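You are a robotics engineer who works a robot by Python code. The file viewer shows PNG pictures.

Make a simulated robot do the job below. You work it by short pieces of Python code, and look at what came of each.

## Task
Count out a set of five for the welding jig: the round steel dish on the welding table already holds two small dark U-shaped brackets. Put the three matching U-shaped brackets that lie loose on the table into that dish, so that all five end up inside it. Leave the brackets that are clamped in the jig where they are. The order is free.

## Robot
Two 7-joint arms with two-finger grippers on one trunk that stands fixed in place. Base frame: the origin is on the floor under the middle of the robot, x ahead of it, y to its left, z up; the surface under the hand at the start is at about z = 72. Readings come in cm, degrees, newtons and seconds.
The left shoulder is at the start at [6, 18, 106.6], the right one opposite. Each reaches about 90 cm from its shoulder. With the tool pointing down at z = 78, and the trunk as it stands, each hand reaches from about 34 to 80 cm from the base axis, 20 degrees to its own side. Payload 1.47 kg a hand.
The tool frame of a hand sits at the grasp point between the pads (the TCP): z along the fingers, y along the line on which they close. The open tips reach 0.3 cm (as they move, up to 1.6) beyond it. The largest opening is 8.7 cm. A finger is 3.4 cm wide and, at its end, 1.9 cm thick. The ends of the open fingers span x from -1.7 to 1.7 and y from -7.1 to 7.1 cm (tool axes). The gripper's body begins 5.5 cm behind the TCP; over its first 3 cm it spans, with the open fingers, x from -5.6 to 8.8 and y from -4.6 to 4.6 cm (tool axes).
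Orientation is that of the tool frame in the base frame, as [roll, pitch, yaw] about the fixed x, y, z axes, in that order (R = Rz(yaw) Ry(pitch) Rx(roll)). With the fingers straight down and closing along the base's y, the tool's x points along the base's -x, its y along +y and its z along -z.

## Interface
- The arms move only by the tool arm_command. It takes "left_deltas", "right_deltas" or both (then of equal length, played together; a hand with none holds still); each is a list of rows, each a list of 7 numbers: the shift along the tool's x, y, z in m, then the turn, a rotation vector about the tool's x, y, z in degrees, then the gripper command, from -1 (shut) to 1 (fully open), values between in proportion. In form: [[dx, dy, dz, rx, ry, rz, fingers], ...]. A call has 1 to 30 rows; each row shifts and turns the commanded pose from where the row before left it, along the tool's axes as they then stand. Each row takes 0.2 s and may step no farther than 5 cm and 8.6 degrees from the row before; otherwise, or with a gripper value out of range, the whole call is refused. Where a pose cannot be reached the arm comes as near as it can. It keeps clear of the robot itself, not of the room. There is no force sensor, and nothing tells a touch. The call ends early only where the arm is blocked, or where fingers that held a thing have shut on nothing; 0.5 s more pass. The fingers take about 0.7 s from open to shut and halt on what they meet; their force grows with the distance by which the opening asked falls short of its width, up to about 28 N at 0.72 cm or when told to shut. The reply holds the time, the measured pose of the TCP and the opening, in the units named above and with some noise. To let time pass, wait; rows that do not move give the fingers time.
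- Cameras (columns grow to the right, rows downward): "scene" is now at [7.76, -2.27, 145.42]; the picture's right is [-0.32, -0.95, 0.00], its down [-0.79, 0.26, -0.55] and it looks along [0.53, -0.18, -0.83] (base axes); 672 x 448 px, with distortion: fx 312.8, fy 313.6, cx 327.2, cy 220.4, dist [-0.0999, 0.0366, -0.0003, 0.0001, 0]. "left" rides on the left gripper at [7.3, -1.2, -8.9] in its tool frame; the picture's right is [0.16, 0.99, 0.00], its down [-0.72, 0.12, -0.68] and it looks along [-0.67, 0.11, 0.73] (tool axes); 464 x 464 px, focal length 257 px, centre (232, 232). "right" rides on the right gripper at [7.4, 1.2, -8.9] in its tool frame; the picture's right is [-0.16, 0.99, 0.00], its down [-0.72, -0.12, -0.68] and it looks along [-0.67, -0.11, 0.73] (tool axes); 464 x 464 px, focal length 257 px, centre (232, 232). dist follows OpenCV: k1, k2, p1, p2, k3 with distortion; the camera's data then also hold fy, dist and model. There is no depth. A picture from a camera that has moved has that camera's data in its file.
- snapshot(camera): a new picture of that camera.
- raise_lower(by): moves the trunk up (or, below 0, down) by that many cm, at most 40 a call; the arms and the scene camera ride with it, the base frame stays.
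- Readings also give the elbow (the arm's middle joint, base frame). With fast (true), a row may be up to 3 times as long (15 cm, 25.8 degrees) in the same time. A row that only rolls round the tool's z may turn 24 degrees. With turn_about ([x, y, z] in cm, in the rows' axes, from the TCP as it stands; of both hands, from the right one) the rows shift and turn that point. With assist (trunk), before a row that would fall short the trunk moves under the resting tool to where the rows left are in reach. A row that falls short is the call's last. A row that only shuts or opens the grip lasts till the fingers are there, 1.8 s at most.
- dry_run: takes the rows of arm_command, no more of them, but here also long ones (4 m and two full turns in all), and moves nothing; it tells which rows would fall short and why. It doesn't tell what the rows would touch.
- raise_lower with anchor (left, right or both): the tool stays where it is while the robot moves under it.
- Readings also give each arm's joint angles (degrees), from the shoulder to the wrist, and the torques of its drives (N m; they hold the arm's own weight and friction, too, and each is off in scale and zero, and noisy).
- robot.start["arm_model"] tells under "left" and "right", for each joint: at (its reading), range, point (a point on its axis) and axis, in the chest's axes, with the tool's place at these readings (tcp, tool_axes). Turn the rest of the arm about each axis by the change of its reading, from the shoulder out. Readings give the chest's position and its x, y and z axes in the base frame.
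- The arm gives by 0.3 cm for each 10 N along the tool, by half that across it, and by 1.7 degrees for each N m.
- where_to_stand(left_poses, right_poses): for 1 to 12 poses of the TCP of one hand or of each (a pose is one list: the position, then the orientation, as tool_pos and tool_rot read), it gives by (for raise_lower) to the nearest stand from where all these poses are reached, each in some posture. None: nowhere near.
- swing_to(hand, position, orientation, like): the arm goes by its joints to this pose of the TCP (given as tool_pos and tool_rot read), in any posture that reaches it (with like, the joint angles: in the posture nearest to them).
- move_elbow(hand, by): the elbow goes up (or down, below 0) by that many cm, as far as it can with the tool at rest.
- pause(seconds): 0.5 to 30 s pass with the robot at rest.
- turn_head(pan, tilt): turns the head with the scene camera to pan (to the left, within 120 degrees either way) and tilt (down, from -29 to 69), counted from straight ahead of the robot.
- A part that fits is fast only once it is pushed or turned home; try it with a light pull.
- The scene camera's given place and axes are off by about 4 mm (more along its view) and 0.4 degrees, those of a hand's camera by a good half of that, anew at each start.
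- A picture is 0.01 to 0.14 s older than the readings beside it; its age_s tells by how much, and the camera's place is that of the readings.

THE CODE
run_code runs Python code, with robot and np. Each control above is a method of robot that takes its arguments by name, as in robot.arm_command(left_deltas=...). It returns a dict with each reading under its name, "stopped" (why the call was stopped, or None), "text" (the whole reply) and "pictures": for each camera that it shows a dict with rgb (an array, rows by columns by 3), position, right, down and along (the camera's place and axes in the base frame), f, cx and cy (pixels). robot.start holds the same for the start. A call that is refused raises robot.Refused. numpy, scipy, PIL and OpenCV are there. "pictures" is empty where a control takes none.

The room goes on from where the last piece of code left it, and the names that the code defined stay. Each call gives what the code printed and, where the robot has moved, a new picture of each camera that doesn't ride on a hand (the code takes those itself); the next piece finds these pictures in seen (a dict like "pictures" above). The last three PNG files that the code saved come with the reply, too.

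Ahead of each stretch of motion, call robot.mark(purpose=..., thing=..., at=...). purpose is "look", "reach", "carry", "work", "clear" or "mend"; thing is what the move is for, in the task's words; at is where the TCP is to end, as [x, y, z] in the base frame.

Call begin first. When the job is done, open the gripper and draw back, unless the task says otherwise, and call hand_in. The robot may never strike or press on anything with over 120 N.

Request:
begin()

```text
The code runs in /workdir/runs/start0.
time_s: 0.0
left_tool_pos: [62.44, 20.53, 102.81]
left_tool_rot: [180.0, 0.1, 180.0]
left_opening: 8.68
left_joint angles: [-7.3, 36.9, -6.9, 79.6, -17.6, 65.4, 9.4]
left_joint torques: [-7.03, -18.01, 3.49, -6.72, 0.01, -0.13, 0.02]
left_elbow: [30.86, 24.49, 132.61]
right_tool_pos: [59.11, -25.01, 101.9]
right_tool_rot: [-179.9, 0.0, -179.9]
right_opening: 8.68
right_joint angles: [-4.0, 31.4, -8.5, 88.0, -17.9, 60.9, 5.6]
right_joint torques: [-7.72, -22.1, 1.6, -8.85, 0.22, -0.13, -0.1]
right_elbow: [28.07, -27.16, 134.29]
trunk travel left (down, up): [-6.6, 16.4]
chest position: [2.88, -0.0, 106.63]
chest axes: [[1.0, -0.0002, 0.0], [0.0002, 1.0, 0.0], [0.0, 0.0, 1.0]]
head pan, tilt: [-18.5, 56.4]
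at 0 s; pictures: scene
```

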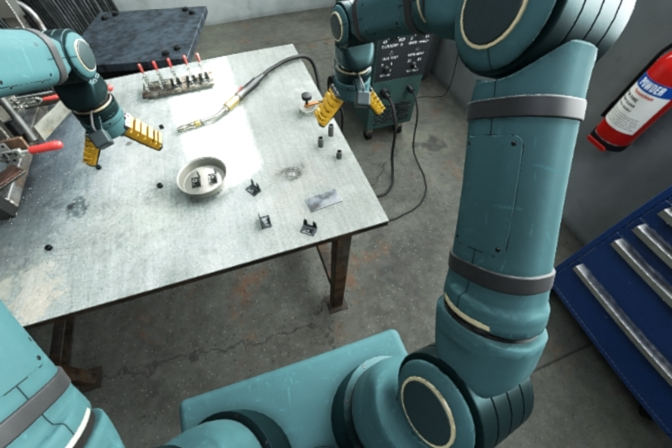

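```python
from PIL import Image
import cv2
print(robot.start.keys())
P={}
for c in ['scene','left','right']:
    r=robot.snapshot(camera=c)
    P[c]=r['pictures'][c]
    print({k:v for k,v in P[c].items() if k!='rgb'})
im=Image.fromarray(P['scene']['rgb'])
im.crop((160,130,360,260)).resize((1400,910),Image.BICUBIC).save('a.png')
Image.fromarray(P['left']['rgb']).resize((928,928),Image.BICUBIC).save('l.png')
Image.fromarray(P['right']['rgb']).resize((928,928),Image.BICUBIC).save('r.png')
print(robot.start['arm_model'])
```

```text
dict_keys(['stopped', 'text', 'time_s', 'left_tool_pos', 'left_tool_rot', 'left_opening', 'left_joint angles', 'left_joint torques', 'left_elbow', 'right_tool_pos', 'right_tool_rot', 'right_opening', 'right_joint angles', 'right_joint torques', 'right_elbow', 'trunk travel left (down, up)', 'chest position', 'chest axes', 'head pan, tilt', 'pictures', 'arm_model'])
{'position': array([  7.76,  -2.27, 145.42]), 'right': array([-0.318 , -0.9481,  0.    ]), 'down': array([-0.7893,  0.2648, -0.5539]), 'along': array([ 0.5252, -0.1762, -0.8326]), 'f': 312.8, 'cx': 327.2, 'cy': 220.4, 'fy': 313.6, 'dist': array([-0.0999,  0.0366, -0.0003,  0.0001,  0.    ]), 'model': 'radial', 'age_s': 0.091}
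{'position': array([ 55.2 ,  19.2 , 111.75]), 'right': array([-1.569e-01,  9.876e-01,  2.000e-04]), 'down': array([0.7239, 0.1149, 0.6801]), 'along': array([ 0.6717,  0.1069, -0.733 ]), 'f': 257.1, 'cx': 232.0, 'cy': 232.0, 'age_s': 0.07}
{'position': array([ 51.66, -23.95, 110.79]), 'right': array([ 0.1582,  0.9874, -0.001 ]), 'down': array([ 0.7249, -0.1155,  0.6792]), 'along': array([ 0.6705, -0.1082, -0.7339]), 'f': 257.1, 'cx': 232.0, 'cy': 232.0, 'age_s': 0.083}
{'left': {'at': [-7.33, 36.89, -6.85, 79.58, -17.58, 65.42, 9.41], 'range': [[-129.0, 129.0], [-84.0, 118.0], [-147.0, 147.0], [2.0, 147.0], [-164.0, 164.0], [-115.0, 115.0], [-172.0, 172.0]], 'point': [[3.0, 12.29, -15.56], [3.0, 17.97, 0.0], [9.5, 20.18, 8.49], [27.69, 24.62, 26.18], [38.99, 23.9, 24.96], [59.49, 20.5, 15.46], [59.49, 20.5, 8.46]], 'axis': [[0.0, 0.3429, 0.9394], [0.1276, 0.9317, -0.3401], [-0.5954, -0.2023, -0.7775], [0.0321, 0.961, -0.2746], [-0.8972, 0.1488, 0.4159], [0.1636, 0.9865, 0.0001], [-0.0001, -0.0001, 1.0]], 'slides': [False, False, False, False, False, False, False], 'tcp': [59.49, 20.5, -3.78], 'tool_axes': [[-1.0, 0.0002, -0.0001], [0.0002, 1.0, 0.0001], [0.0001, 0.0001, -1.0]]}, 'right': {'at': [-4.03, 31.36, -8.48, 88.05, -17.94, 60.94, 5.61], 'range': [[-129.0, 129.0], [-84.0, 118.0], [-147.0, 147.0], [2.0, 147.0], [-164.0, 164.0], [-115.0, 115.0], [-172.0, 172.0]], 'point': [[3.0, -12.29, -15.56], [3.0, -17.97, 0.0], [8.67, -20.79, 8.9], [25.1, -27.02, 27.73], [36.29, -27.09, 25.63], [56.17, -25.14, 14.53], [56.17, -25.14, 7.53]], 'axis': [[0.0, 0.3429, -0.9394], [-0.0703, 0.937, 0.3421], [0.5192, -0.2584, 0.8147], [0.0561, 0.9614, 0.2692], [0.87, 0.0852, -0.4856], [-0.0975, 0.9952, -0.0001], [0.0001, 0.0, -1.0]], 'slides': [False, False, False, False, False, False, False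], 'tcp': [56.17, -25.14, -4.71], 'tool_axes': [[-1.0, 0.0002, -0.0001], [0.0002, 1.0, -0.0001], [0.0001, 0.0, -1.0]]}}
at 0 s; pictures: a.png, l.png, r.png
```

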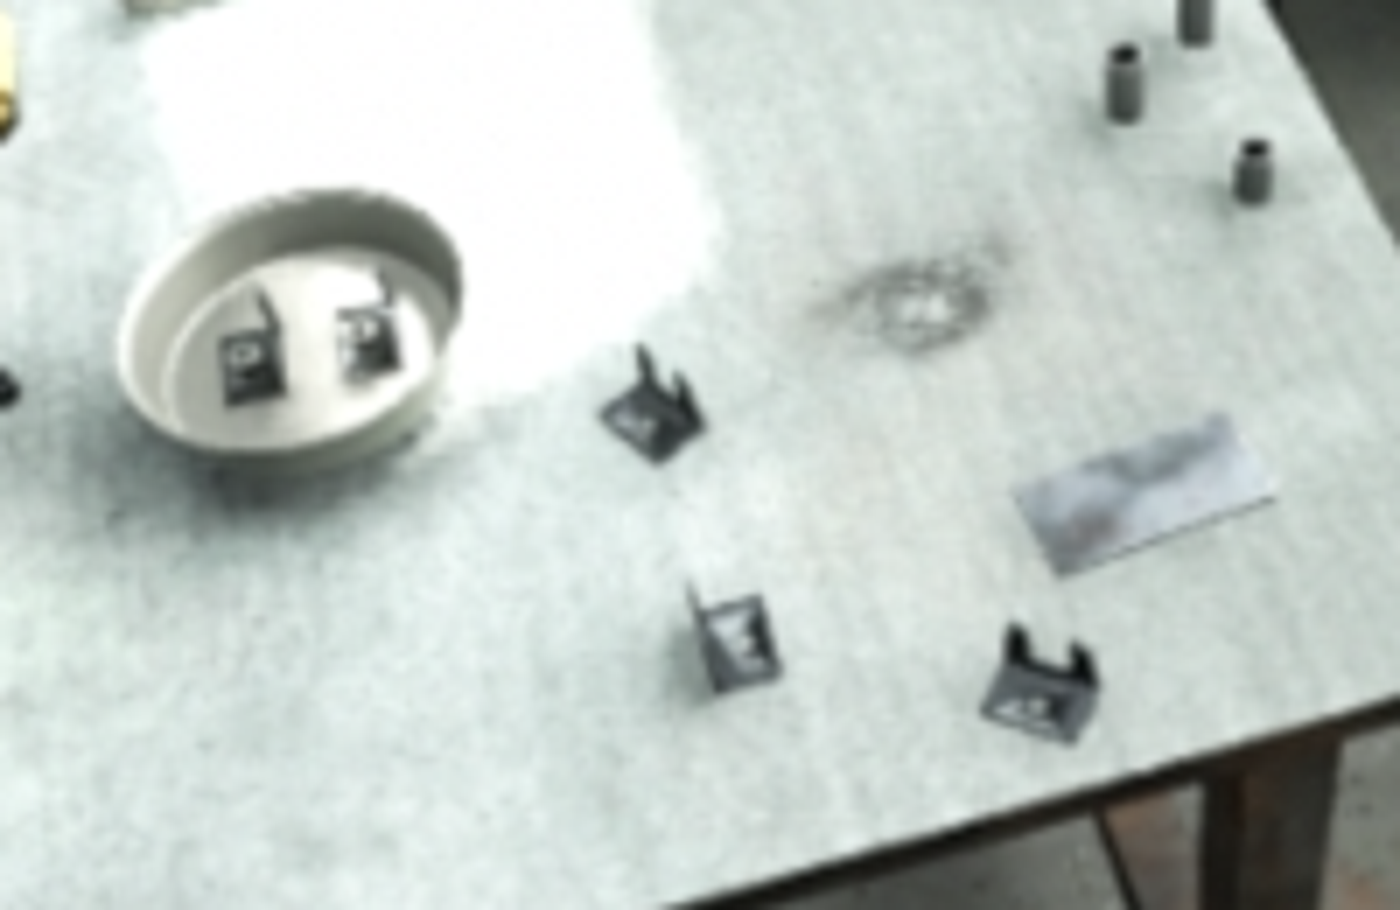

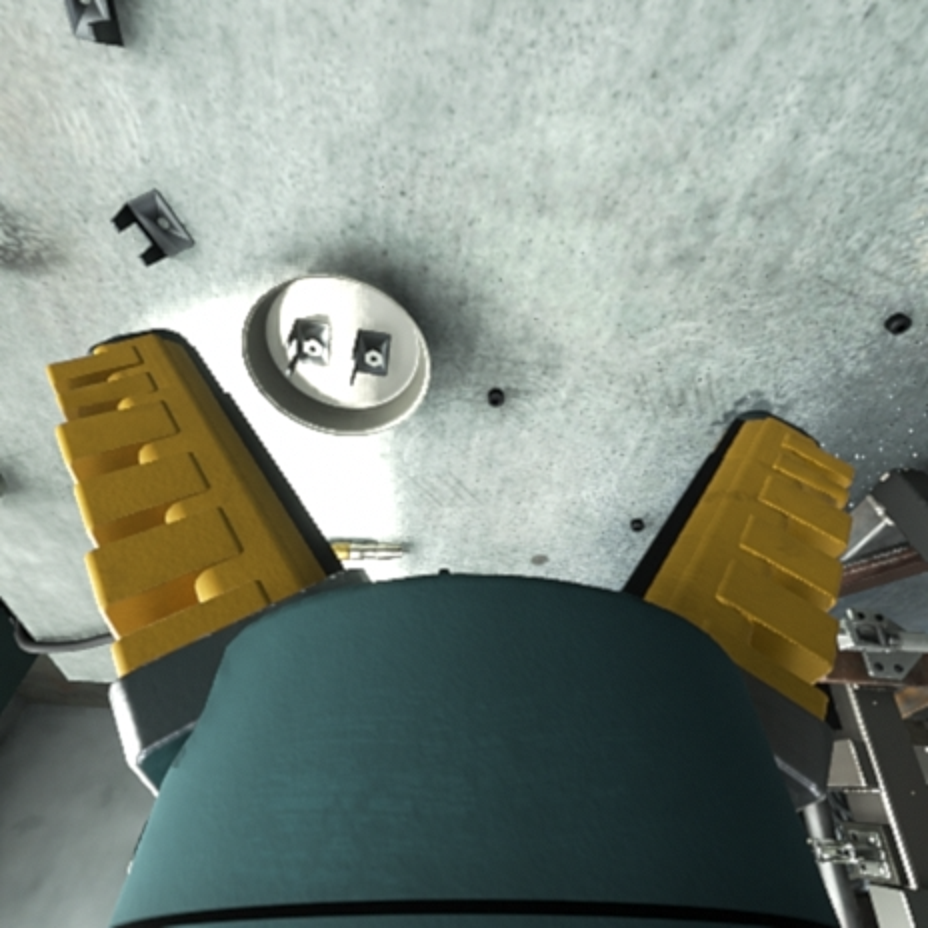

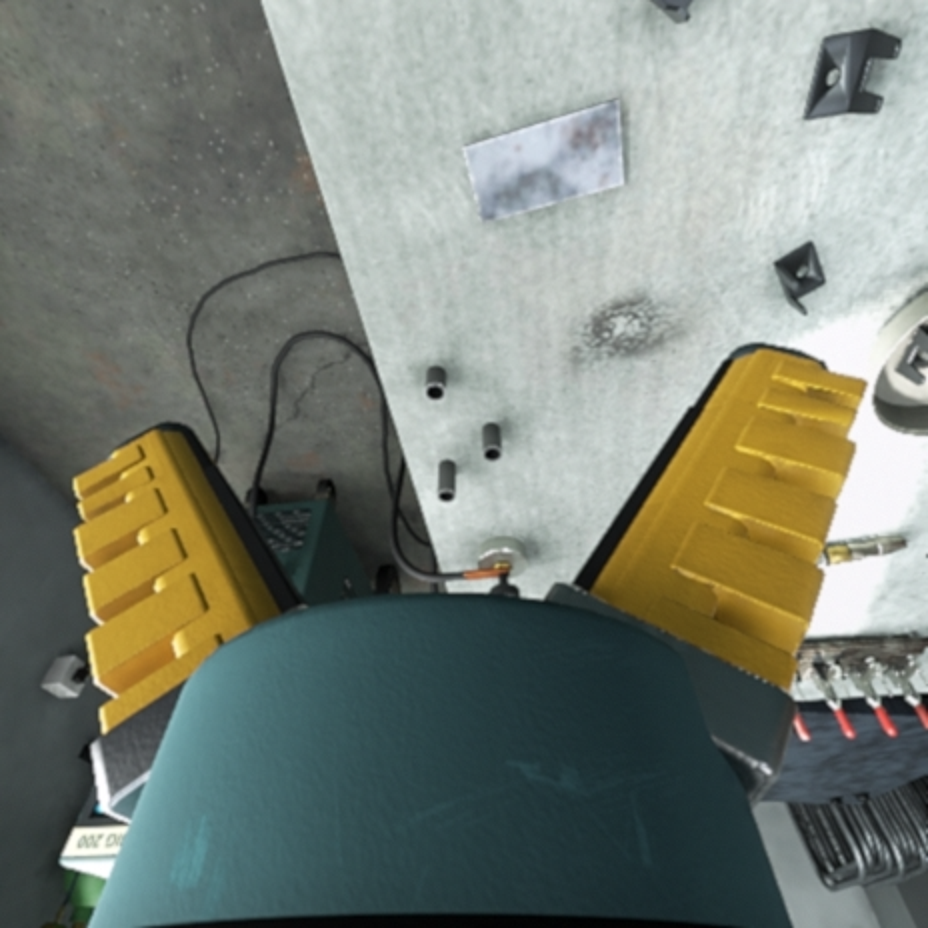

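```python
def ray(p,u,v):
    if 'dist' in p:
        K=np.array([[p['f'],0,p['cx']],[0,p['fy'],p['cy']],[0,0,1]])
        x,y=cv2.undistortPoints(np.array([[[u,v]]],float),K,np.array(p['dist']))[0,0]
    else:
        x=(u-p['cx'])/p['f'];y=(v-p['cy'])/p['f']
    d=np.array(p['along'])+x*np.array(p['right'])+y*np.array(p['down'])
    return np.array(p['position']),d/np.linalg.norm(d)
def onz(p,u,v,z):
    o,d=ray(p,u,v);return o+d*(z-o[2])/d[2]
def tri(*obs):
    A=np.zeros((3,3));b=np.zeros(3)
    rs=[ray(*o) for o in obs]
    for o,d in rs:
        M=np.eye(3)-np.outer(d,d);A+=M;b+=M@o
    X=np.linalg.solve(A,b)
    return X.round(2),[round(np.linalg.norm(np.cross(X-o,d)),2) for o,d in rs]
def proj(p,X):
    X=np.atleast_2d(X)-np.array(p['position'])
    c=np.stack([X@p['right'],X@p['down'],X@p['along']],1)
    x=c[:,0]/c[:,2];y=c[:,1]/c[:,2]
    if 'dist' in p:
        k1,k2,p1,p2,k3=p['dist'];r2=x*x+y*y;s=1+k1*r2+k2*r2*r2
        x,y=x*s+2*p1*x*y+p2*(r2+2*x*x),y*s+p1*(r2+2*y*y)+2*p2*x*y
    return np.stack([p['f']*x+p['cx'],p.get('fy',p['f'])*y+p['cy']],1)
def crop(p,u,v,h=20,S=480):
    a=Image.fromarray(p['rgb']).crop((u-h,v-h,u+h,v+h)).resize((S,S),Image.BICUBIC)
    return np.array(a)
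def gam(a,g=0.65): return (255*(a/255.)**g).astype(np.uint8)
row1=np.hstack([crop(P['scene'],253,188,15),crop(P['scene'],265,221,15),crop(P['scene'],309,227,15)])
row2=np.hstack([crop(P['left'],76,113,30),crop(P['right'],426,37,30),crop(P['right'],400,138,30)])
Image.fromarray(gam(np.vstack([row1,row2]))).save('a.png')
Image.fromarray(crop(P['left'],168,177,55,1100)).save('b.png')
print(onz(P['scene'],252,190,72),onz(P['scene'],266,223,72),onz(P['scene'],308,230,72))
# plate corners
sc=lambda x,y:(160+x/7-.5,130+y/7-.5)
h=lambda x,y:(x/2-.5,y/2-.5)
for s,r in [((1012,492),(624,183)),((1226,412),(483,220)),((1277,497),(464,146)),((1060,576),(620,99))]:
    print(tri((P['scene'],*sc(*s)),(P['right'],*h(*r))))
print('hole', tri((P['left'],*h(164,223)),(P['right'],*h(801,272))))
print('dishhole', tri((P['left'],*h(374,357)),(P['scene'],*sc(243,355))),tri((P['left'],*h(313,347)),(P['scene'],*sc(363,330))))
print('spat', tri((P['left'],*h(496,397)),(P['scene'],159.5,185)))
```

```text
[71.80733726  0.31605052 72.        ] [58.71808027 -1.19788066 72.        ] [ 52.74658846 -11.76455978  72.        ]
(array([ 63.62, -14.16,  70.82]), [np.float64(0.48), np.float64(0.48)])
(array([ 64.16, -24.15,  71.83]), [np.float64(0.57), np.float64(0.57)])
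(array([ 59.41, -24.77,  71.52]), [np.float64(0.55), np.float64(0.55)])
(array([ 58.5 , -14.76,  71.32]), [np.float64(0.46), np.float64(0.46)])
hole (array([71.48, -0.91, 71.49]), [np.float64(0.1), np.float64(0.1)])
dishhole (array([76.75, 15.65, 77.09]), [np.float64(0.13), np.float64(0.13)]) (array([77.17, 10.8 , 76.29]), [np.float64(0.05), np.float64(0.05)])
spat (array([79.53, 26.02, 76.07]), [np.float64(0.34), np.float64(0.34)])
at 0 s; pictures: a.png, b.png
```

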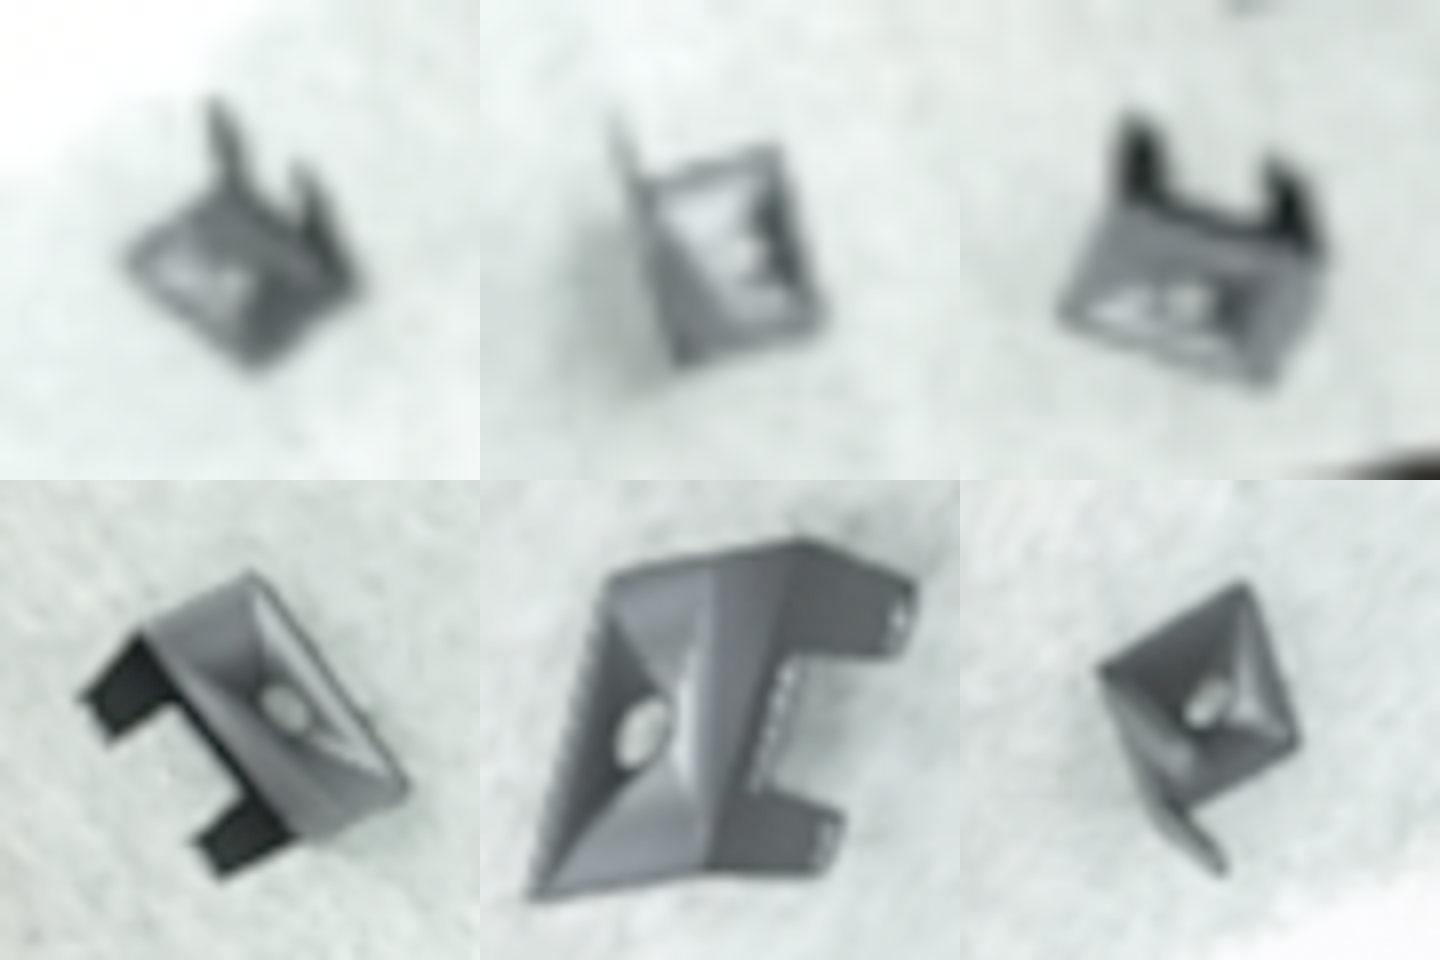

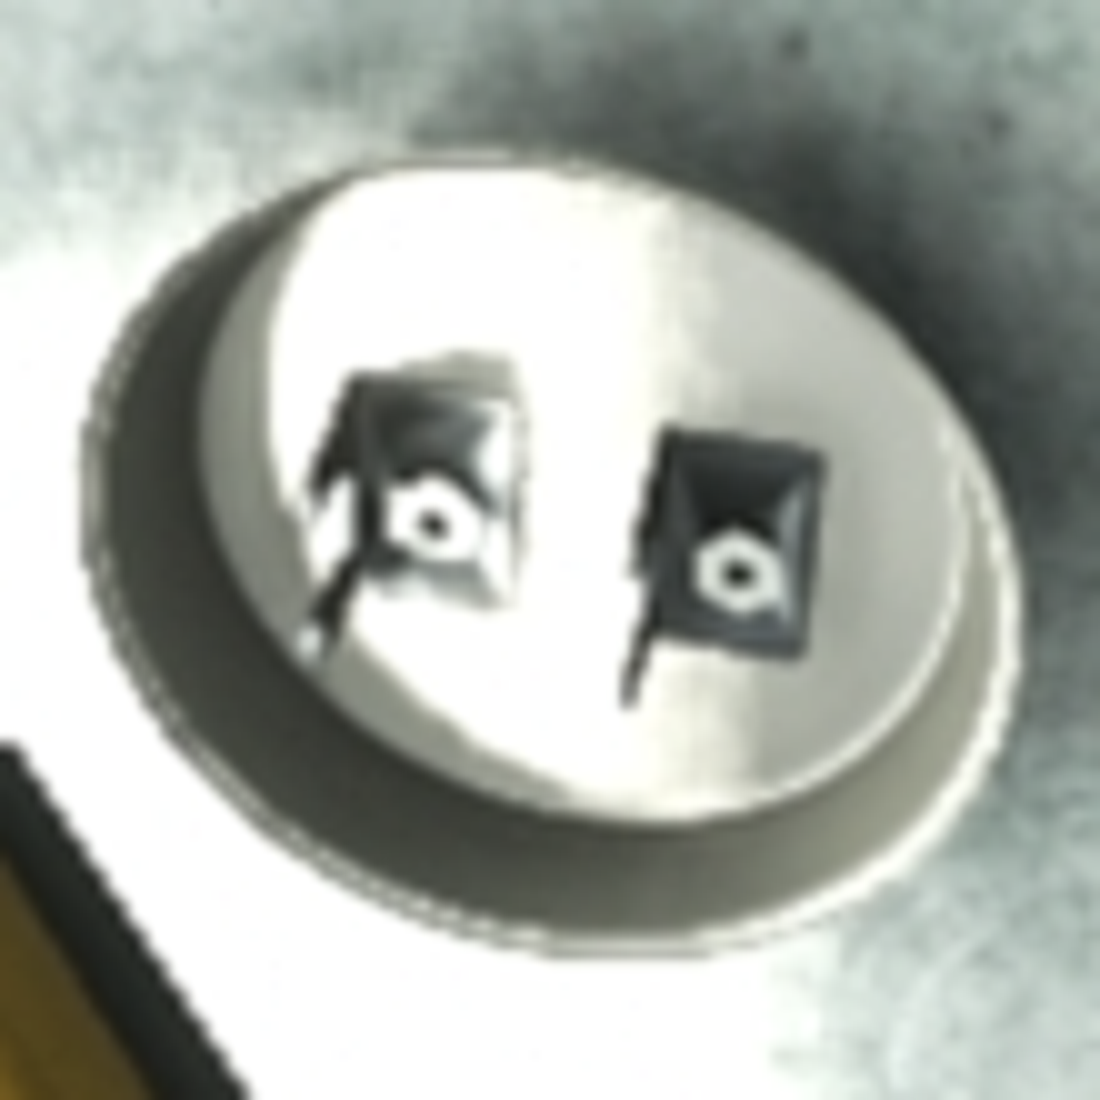

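```python
np.set_printoptions(precision=2,suppress=True)
def cc(u,v,h,x,y,S=480): return (u-h+x*2*h/S, v-h+y*2*h/S)
L,R,S=P['left'],P['right'],P['scene']
Al=[(250,90),(412,310),(305,362),(140,150),(220,403)]
Ar=[(285,100),(342,265),(225,335),(135,188),(265,395)]
As=[(255,378),(120,262),(220,185),(365,292),(215,95)]
for a,b,s in zip(Al,Ar,As):
    X,e=tri((L,*cc(76,113,30,*a)),(R,*cc(400,138,30,*b)))
    print(X,e,proj(S,X),cc(253,188,15,*s))
Z=71.9
print('B');
for b,s in zip([(130,98),(48,422),(228,390),(323,58)],[(350,325),(298,143),(160,182),(198,370)]):
    X=onz(R,*cc(426,37,30,*b),Z);print(X,proj(S,X),cc(265,221,15,*s))
print('C')
for s in [(97,320),(315,388),(367,262),(160,205)]:
    print(onz(S,*cc(309,227,15,*s),Z))
print('plate')
for s,r in [((1012,492),(624,183)),((1226,412),(483,220)),((1277,497),(464,146)),((1060,576),(620,99))]:
    X=onz(R,r[0]/2,r[1]/2,Z);print(X,proj(S,X),(160+s[0]/7,130+s[1]/7))
for l,s in [((496,397),(160,185.5)),((897,323),(48.5,247.5))]:
    X=onz(L,l[0]/2,l[1]/2,Z+.3);print(X,proj(S,X),s)
```

```text
[69.11 -0.86 71.72] [np.float64(0.11), np.float64(0.11)] [[257.72 196.24]] (253.9375, 196.625)
[72.66  1.21 71.64] [np.float64(0.1), np.float64(0.1)] [[248.87 189.43]] (245.5, 189.375)
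[73.74 -0.83 71.98] [np.float64(0.0), np.float64(0.0)] [[254.52 184.47]] (251.75, 184.5625)
[70.48 -3.12 71.6 ] [np.float64(0.08), np.float64(0.08)] [[264.19 191.21]] (260.8125, 191.25)
[73.63 -1.27 74.51] [np.float64(0.04), np.float64(0.04)] [[254.44 178.91]] (251.4375, 178.9375)
B
[57.11 -3.57 71.9 ] [[275.56 225.52]] (271.875, 226.3125)
[61.12 -3.61 71.9 ] [[272.5  214.28]] (268.625, 214.9375)
[61.12 -0.94 71.9 ] [[263.39 216.74]] (260.0, 217.375)
[57.07 -0.96 71.9 ] [[266.49 228.12]] (262.375, 229.125)
C
[52.88 -9.51 71.9 ]
[ 50.39 -12.68  71.9 ]
[ 52.53 -14.28  71.9 ]
[ 54.8 -11.2  71.9]
plate
[ 63.04 -14.73  71.9 ] [[307.69 199.34]] (304.57142857142856, 200.28571428571428)
[ 63.9  -24.57  71.9 ] [[338.08 188.97]] (335.1428571428571, 188.85714285714286)
[ 59.15 -25.19  71.9 ] [[345.46 200.33]] (342.42857142857144, 201.0)
[ 58.18 -15.21  71.9 ] [[314.11 211.69]] (311.42857142857144, 212.28571428571428)
[82.52 26.58 72.2 ] [[163.62 185.69]] (160, 185.5)
[69.87 58.22 72.2 ] [[ 53.71 247.16]] (48.5, 247.5)
at 0 s; pictures: none, as the robot has not moved
```

```python
from scipy.optimize import least_squares
from scipy.spatial.transform import Rotation as Rot
# correct scene camera rotation
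pts=[];px=[]
for a,b,s in zip(Al,Ar,As):
    pts.append(tri((L,*cc(76,113,30,*a)),(R,*cc(400,138,30,*b)))[0]);px.append(cc(253,188,15,*s))
Z=71.8
for b,s in zip([(130,98),(48,422),(228,390),(323,58)],[(350,325),(298,143),(160,182),(198,370)]):
    pts.append(onz(R,*cc(426,37,30,*b),Z));px.append(cc(265,221,15,*s))
for s,r in [((1012,492),(624,183)),((1226,412),(483,220)),((1277,497),(464,146)),((1060,576),(620,99))]:
    pts.append(onz(R,r[0]/2,r[1]/2,Z));px.append((160+s[0]/7,130+s[1]/7))
for l,s in [((496,397),(160,185.5)),((897,323),(48.5,247.5))]:
    pts.append(onz(L,l[0]/2,l[1]/2,Z+.3));px.append(s)
pts=np.array(pts);px=np.array(px)
def corr(p,w):
    q=dict(p);M=Rot.from_rotvec(w[:3],degrees=True).as_matrix()
    for k in['right','down','along']:q[k]=M@p[k]
    q['position']=p['position']+w[3:];return q
sol=least_squares(lambda w:np.r_[(proj(corr(S,w),pts)-px).ravel()/.5,w[:3]/.4,w[3:]/.4],np.zeros(6));W=sol.x;print(W,np.abs(sol.fun).max())
S2=corr(S,W)
print('C',[onz(S2,*cc(309,227,15,*s),Z) for s in [(97,320),(315,388),(367,262),(160,205)]])
riml=[cc(168,177,55,*a,S=1100) for a in [(80,500),(130,320),(250,215),(400,155),(560,152),(750,215),(900,350),(1000,520),(1022,640),(990,780),(880,900),(700,958),(520,945),(330,865),(170,720),(100,600)]]
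fl=[cc(168,177,55,*a,S=1100) for a in [(200,420),(215,540),(290,660),(420,765),(600,820),(760,805),(880,735),(955,620),(968,530),(230,290)]]
rims=[(160+a/7,130+b/7) for a,b in [(120,360),(150,290),(220,220),(320,187),(400,203),(450,240),(465,290),(440,360),(380,420),(300,455),(230,462),(160,440),(128,400)]]
def circ(X):
    s=least_squares(lambda c:np.hypot(X[:,0]-c[0],X[:,1]-c[1])-c[2],[*X[:,:2].mean(0),6]);return s.x,s.fun.std().round(3)
for z in [74,75,75.5,76,76.5,77]:
    print(z,circ(np.array([onz(L,*a,z) for a in riml])),circ(np.array([onz(S2,*a,z) for a in rims])))
print('floor',circ(np.array([onz(L,*a,72.1) for a in fl])))
for q in [[(345,372),(525,392),(510,608),(350,590)],[(662,425),(828,450),(805,662),(645,640)]]:
    print([onz(L,*cc(168,177,55,*a,S=1100),72.2) for a in q])
```

```text
[-0.32  0.12 -0.08  0.17 -0.45 -0.16] 1.287885100058304
C [array([ 52.82, -10.43,  71.8 ]), array([ 50.34, -13.59,  71.8 ]), array([ 52.47, -15.2 ,  71.8 ]), array([ 54.73, -12.12,  71.8 ])]
74 (array([80.12, 12.41,  7.82]), np.float64(0.111)) (array([80.46, 13.02,  7.71]), np.float64(0.226))
75 (array([79.46, 12.59,  7.61]), np.float64(0.108)) (array([79.44, 12.79,  7.61]), np.float64(0.223))
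75.5 (array([79.13, 12.68,  7.51]), np.float64(0.106)) (array([78.93, 12.68,  7.55]), np.float64(0.221))
76 (array([78.8 , 12.77,  7.4 ]), np.float64(0.105)) (array([78.42, 12.57,  7.5 ]), np.float64(0.219))
76.5 (array([78.47, 12.86,  7.3 ]), np.float64(0.104)) (array([77.91, 12.46,  7.44]), np.float64(0.218))
77 (array([78.14, 12.95,  7.2 ]), np.float64(0.102)) (array([77.41, 12.35,  7.39]), np.float64(0.216))
floor (array([79.51, 12.48,  6.59]), np.float64(0.028))
[array([77.35,  8.51, 72.2 ]), array([77.24, 11.46, 72.2 ]), array([81.53, 11.12, 72.2 ]), array([81.6 ,  8.33, 72.2 ])]
[array([77.49, 13.73, 72.2 ]), array([77.52, 16.53, 72.2 ]), array([81.84, 16.38, 72.2 ]), array([81.83, 13.51, 72.2 ])]
at 0 s; pictures: none, as the robot has not moved
```

```python
def avg(c,n=6):
    ps=[robot.snapshot(camera=c)['pictures'][c] for i in range(n)]
    q=dict(ps[0]);q['rgb']=np.mean([p['rgb'] for p in ps],0).astype(np.uint8)
    for k in['position','right','down','along']:q[k]=np.mean([p[k] for p in ps],0)
    return q
Sa=avg('scene');La=avg('left');Ra=avg('right')
Image.fromarray(np.hstack([crop(Sa,118,125,55,770),crop(Sa,352,90,55,770)])).save('a.png')
Image.fromarray(gam(np.hstack([crop(La,95,250,95,760),crop(La,369,290,95,760)]))).save('b.png')
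Image.fromarray(Sa['rgb']).crop((0,20,420,340)).resize((1470,1120),Image.BICUBIC).save('c.png')
print(La['position'],L['position'],Ra['position'],R['position'])
```

```text
[ 55.2   19.2  111.75] [ 55.2   19.2  111.75] [ 51.66 -23.95 110.79] [ 51.66 -23.95 110.79]
at 0 s; pictures: a.png, b.png, c.png
```

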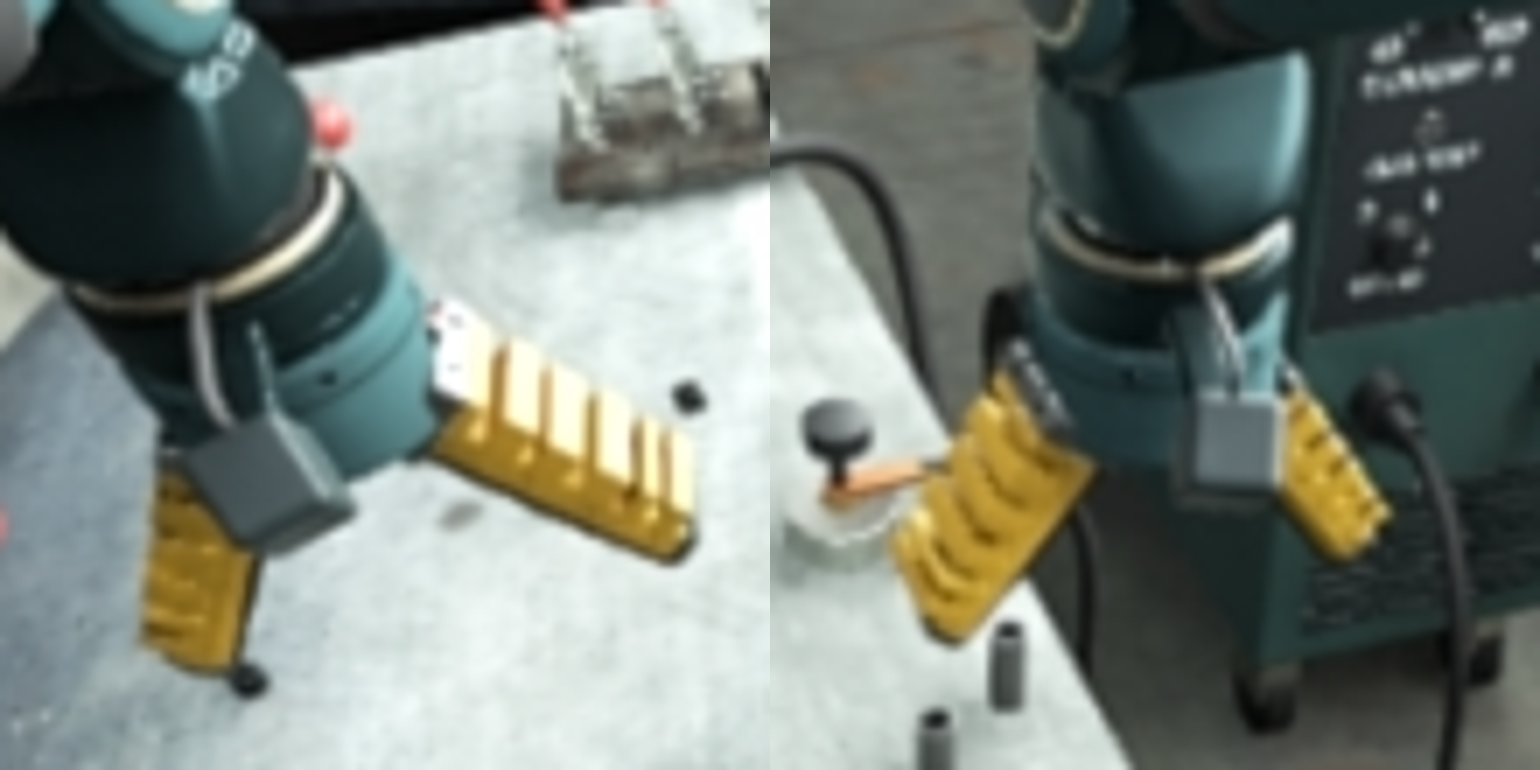

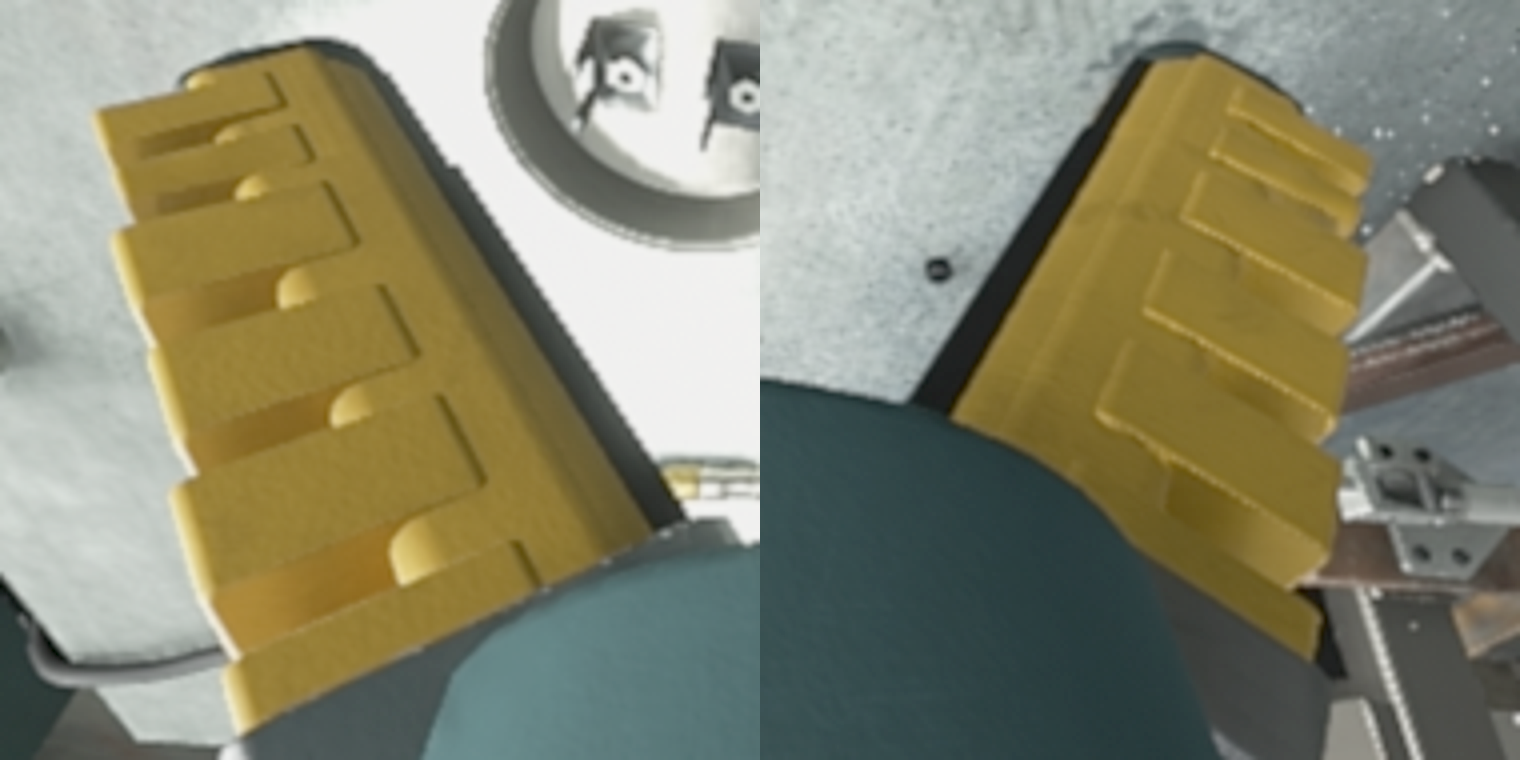

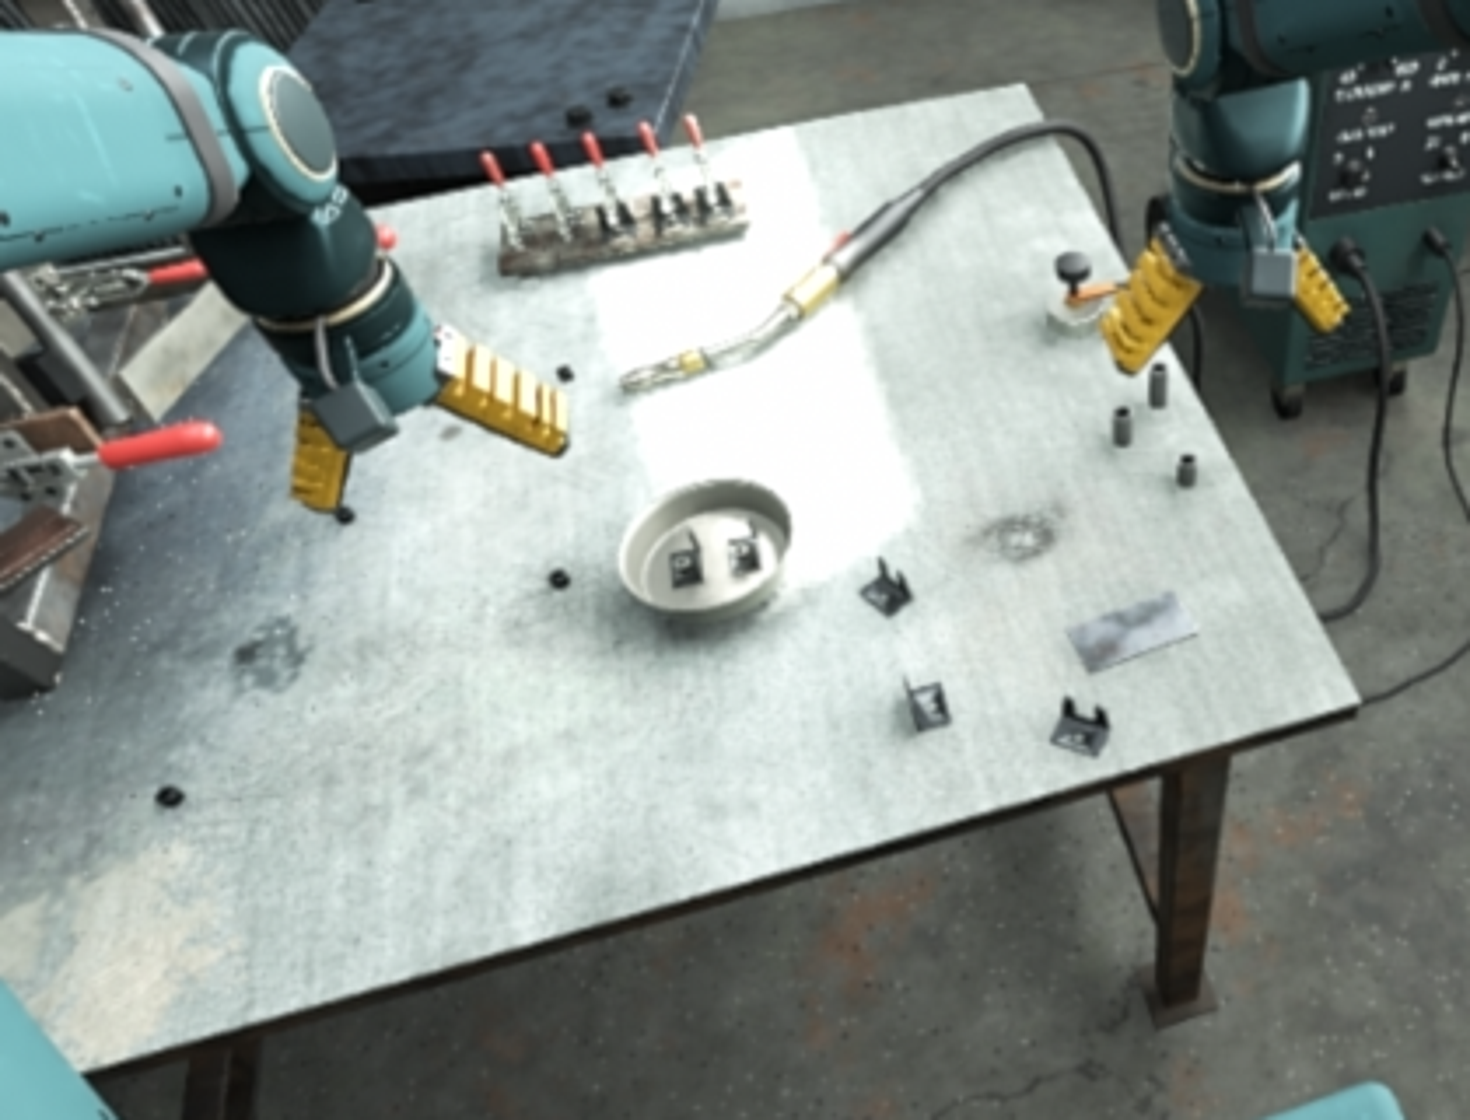

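```python
st=robot.start
def pose(r,h): return np.array(r[h+'_tool_pos'],float),Rot.from_euler('xyz',r[h+'_tool_rot'],degrees=True)
p0,R0=pose(st,'left')
def totool(u,v,x):
    o,d=ray(La,u,v);o=R0.inv().apply(o-p0);d=R0.inv().apply(d);return o+d*(x-o[0])/d[0]
for a in [(685,518),(460,170),(365,62),(315,40),(180,80),(95,110),(113,235),(170,492),(225,665)]:
    print(a,totool(*cc(95,250,95,*a,S=760),1.5))
for a in [(912,402),(1085,130),(1140,55),(1190,42),(1300,105),(1370,152),(1367,255),(1340,462),(1320,602)]:
    print(a,totool(*cc(369,290,95,a[0]-760,a[1],S=760),1.5))
def ori(yaw,tilt,lean_dir=None):
    # yaw: heading of tool -x; tilt: fingers point toward lean_dir (default yaw)
    if lean_dir is None: lean_dir=yaw
    B=Rot.from_euler('z',yaw,degrees=True)*Rot.from_euler('y',180,degrees=True)
    a=np.radians(lean_dir)
    return Rot.from_rotvec(np.radians(tilt)*np.array([np.sin(a),-np.cos(a),0]))*B
print(ori(0,20).as_matrix())
for pos in [(75.5,10,75),(75.5,15,75),(83,12.5,75),(81,12.5,75)]:
    for t in [0,10,15,20,25,30]:
        ps=list(pos)+list(ori(0,t).as_euler('xyz',degrees=True))
        r=robot.where_to_stand(left_poses=[ps]);print(pos,t,r['text'].replace('\n',' ')[:150])
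```

```text
(685, 518) [ 1.5  -2.02 -4.97]
(460, 170) [ 1.5  -4.51 -1.62]
(365, 62) [ 1.5  -5.86 -0.14]
(315, 40) [ 1.5  -6.42  0.12]
(180, 80) [ 1.5  -7.17 -0.83]
(95, 110) [ 1.5  -7.55 -1.42]
(113, 235) [ 1.5  -6.6  -2.92]
(170, 492) [ 1.5  -5.08 -5.12]
(225, 665) [ 1.5  -4.27 -6.18]
(912, 402) [ 1.5   1.83 -4.9 ]
(1085, 130) [ 1.5   4.35 -1.62]
(1140, 55) [ 1.5   5.51 -0.22]
(1190, 42) [1.5  6.27 0.17]
(1300, 105) [ 1.5   7.08 -0.75]
(1370, 152) [ 1.5   7.49 -1.4 ]
(1367, 255) [ 1.5   6.54 -2.9 ]
(1340, 462) [ 1.5   5.   -5.08]
(1320, 602) [ 1.5   4.25 -6.13]
[[-0.94  0.    0.34]
 [ 0.    1.    0.  ]
 [-0.34  0.   -0.94]]
(75.5, 10, 75) 0 by: None
(75.5, 10, 75) 10 by: None
(75.5, 10, 75) 15 by: 0.0
(75.5, 10, 75) 20 by: 0.0
(75.5, 10, 75) 25 by: 0.0
(75.5, 10, 75) 30 by: 0.0
(75.5, 15, 75) 0 by: None
(75.5, 15, 75) 10 by: None
(75.5, 15, 75) 15 by: 0.0
(75.5, 15, 75) 20 by: 0.0
(75.5, 15, 75) 25 by: 0.0
(75.5, 15, 75) 30 by: 0.0
(83, 12.5, 75) 0 by: None
(83, 12.5, 75) 10 by: None
(83, 12.5, 75) 15 by: None
(83, 12.5, 75) 20 by: None
(83, 12.5, 75) 25 by: None
(83, 12.5, 75) 30 by: None
(81, 12.5, 75) 0 by: None
(81, 12.5, 75) 10 by: None
(81, 12.5, 75) 15 by: None
(81, 12.5, 75) 20 by: None
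(81, 12.5, 75) 25 by: None
(81, 12.5, 75) 30 by: None
at 0 s; pictures: scene
```

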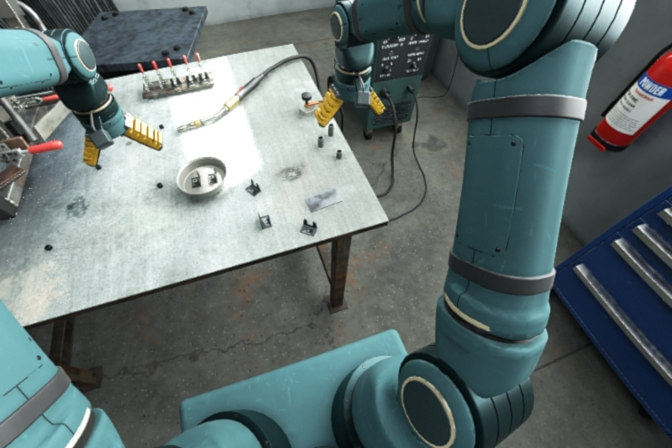

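```python
AM=st['arm_model'];CH=np.array(st['chest position'])
def fk(h,q,dz=0,full=False):
    m=AM[h];Rm=np.eye(3);t=np.zeros(3);pts=[]
    for i in range(7):
        p=np.array(m['point'][i]);pts.append(Rm@p+t+CH+[0,0,dz])
        Ri=Rot.from_rotvec(np.radians(q[i]-m['at'][i])*np.array(m['axis'][i])).as_matrix()
        t=Rm@(p-Ri@p)+t;Rm=Rm@Ri
    pos=Rm@np.array(m['tcp'])+t+CH+[0,0,dz];O=Rm@np.array(m['tool_axes']).T
    return (pos,O,np.array(pts)) if full else (pos,O)
def ik(h,pos,Rr,q0=None,dz=0):
    m=AM[h];q0=np.array(m['at'] if q0 is None else q0,float);rg=np.array(m['range']);M=Rr.as_matrix()
    def f(q):
        p,O=fk(h,q,dz);return np.r_[p-pos,30*Rot.from_matrix(O@M.T).as_rotvec(),0.001*(q-q0)]
    s=least_squares(f,np.clip(q0,rg[:,0]+.1,rg[:,1]-.1),bounds=(rg[:,0],rg[:,1]),max_nfev=60);return s.x,np.linalg.norm(s.fun[:6])
def reach(h,pos,Rr):
    ps=list(map(float,pos))+list(Rr.as_euler('xyz',degrees=True))
    return robot.where_to_stand(**{h+'_poses':[ps]})['by']
for pos in [(74,12.5,75),(75.5,10,75),(78,12.5,75),(82.5,12.5,75)]:
    for t in [5,10,15,20,30,35,40,45]:
        q,e=ik('left',np.array(pos),ori(0,t));print(pos,t,q.round(0),round(e,2),reach('left',pos,ori(0,t)))
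for t in [20,25,30,35,40]:
    pos=(74.5,10,75);q,e=ik('right',np.array(pos),ori(22,t));print('R',t,q.round(0),round(e,2),reach('right',pos,ori(22,t)))
```

```text
(74, 12.5, 75) 5 [ -3.  81.  -6.  43. -18.  53.  12.] 0.0 None
(74, 12.5, 75) 10 [ -4.  77.  -8.  52. -19.  43.  14.] 0.0 0.0
(74, 12.5, 75) 15 [ -5.  75. -10.  59. -20.  34.  17.] 0.0 0.0
(74, 12.5, 75) 20 [ -7.  73. -13.  64. -21.  25.  19.] 0.0 0.0
(74, 12.5, 75) 30 [-13.  72. -22.  73. -15.   8.  20.] 0.0 0.0
(74, 12.5, 75) 35 [-16.  73. -26.  77.  -9.  -0.  17.] 0.0 0.0
(74, 12.5, 75) 40 [-17.  74. -28.  80.  -3.  -8.  13.] 0.0 0.0
(74, 12.5, 75) 45 [-17.  74. -28.  82.   2. -16.   9.] 0.0 0.0
(75.5, 10, 75) 5 [ -4.  88.  -6.  30. -17.  60.  12.] 0.0 None
(75.5, 10, 75) 10 [ -5.  82.  -7.  43. -18.  48.  15.] 0.0 None
(75.5, 10, 75) 15 [ -6.  79.  -9.  51. -20.  38.  17.] 0.0 0.0
(75.5, 10, 75) 20 [ -8.  77. -12.  58. -21.  29.  20.] 0.0 0.0
(75.5, 10, 75) 30 [-14.  75. -21.  68. -16.  12.  23.] 0.0 0.0
(75.5, 10, 75) 35 [-17.  76. -26.  72. -10.   3.  21.] 0.0 0.0
(75.5, 10, 75) 40 [-19.  77. -30.  75.  -3.  -5.  17.] 0.0 0.0
(75.5, 10, 75) 45 [-20.  77. -31.  77.   3. -12.  12.] 0.0 0.0
(78, 12.5, 75) 5 [ -1.  95.   1.  12. -22.  68.   7.] 1.14 None
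(78, 12.5, 75) 10 [ -2.  91.  -6.  22. -17.  59.   8.] 0.0 None
(78, 12.5, 75) 15 [ -3.  84.  -7.  38. -19.  45.  12.] 0.0 None
(78, 12.5, 75) 20 [ -4.  80.  -9.  47. -20.  35.  15.] 0.0 None
(78, 12.5, 75) 30 [ -8.  77. -17.  60. -20.  16.  20.] 0.0 0.0
(78, 12.5, 75) 35 [-11.  77. -22.  64. -15.   8.  20.] 0.0 0.0
(78, 12.5, 75) 40 [-14.  77. -26.  68.  -8.  -1.  18.] 0.0 0.0
(78, 12.5, 75) 45 [-15.  78. -29.  71.  -2.  -9.  13.] 0.0 0.0
(82.5, 12.5, 75) 5 [  0.  95.   7.  12. -29.  65.   8.] 4.92 None
(82.5, 12.5, 75) 10 [  0.  95.   5.  12. -28.  61.   8.] 3.58 None
(82.5, 12.5, 75) 15 [  0.  96.   6.  12. -30.  57.   8.] 2.27 None
(82.5, 12.5, 75) 20 [  0.  96.   5.  12. -30.  53.   9.] 1.0 None
(82.5, 12.5, 75) 30 [ -3.  86. -10.  36. -21.  30.  15.] 0.0 None
(82.5, 12.5, 75) 35 [ -5.  84. -14.  44. -21.  19.  19.] 0.0 None
(82.5, 12.5, 75) 40 [ -8.  83. -20.  50. -17.  10.  21.] 0.0 0.0
(82.5, 12.5, 75) 45 [-11.  83. -27.  54. -10.   1.  19.] 0.0 0.0
R 20 [-18.  91.  -4.  36. -20.  41.   8.] 0.0 None
R 25 [-19.  87.  -6.  45. -22.  30.  11.] 0.0 None
R 30 [-21.  85.  -9.  52. -22.  21.  14.] 0.0 0.0
R 35 [-23.  84. -13.  57. -19.  12.  15.] 0.0 0.0
R 40 [-25.  84. -18.  62. -14.   3.  13.] 0.0 0.0
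at 0 s; pictures: scene
```

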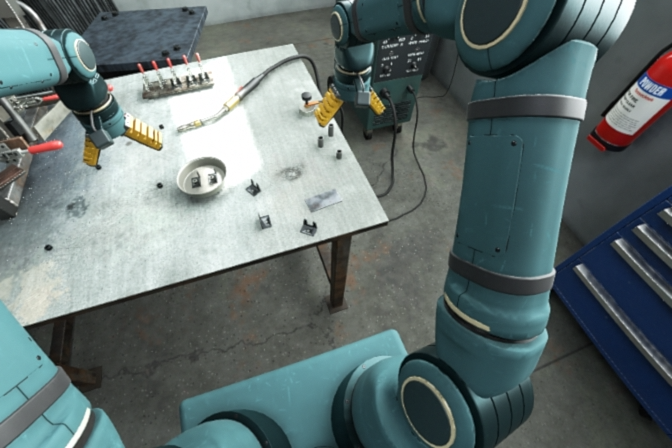

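```python
def row(pa,Ra_,pb,Rb,g):
    return [*(Ra_.inv().apply(np.array(pb)-pa)/100).tolist(),*(Ra_.inv()*Rb).as_rotvec(degrees=True).tolist(),float(g)]
for pos,t in [((75.5,10,75),0),((75.5,10,75),5),((75.5,10,75),10),((78,12.5,75),15),((82.5,12.5,75),25),((82.5,12.5,75),30),((82.5,12.5,75),35)]:
    r=robot.dry_run(left_deltas=[row(p0,R0,pos,ori(0,t),0)]);print(pos,t,r['text'])
```

```text
(75.5, 10, 75) 0 left hand would fall short: row 1 (row 1: the arm is stretched; short by 1.1 cm and 0.0 degrees; the last pose is in reach with the trunk moved by -5.0 cm; with assist the robot looks for a place from which the rows are in reach)
(75.5, 10, 75) 5 every row is in reach
(75.5, 10, 75) 10 every row is in reach
(78, 12.5, 75) 15 every row is in reach
(82.5, 12.5, 75) 25 every row is in reach
(82.5, 12.5, 75) 30 every row is in reach
(82.5, 12.5, 75) 35 every row is in reach
at 0 s; pictures: scene
```

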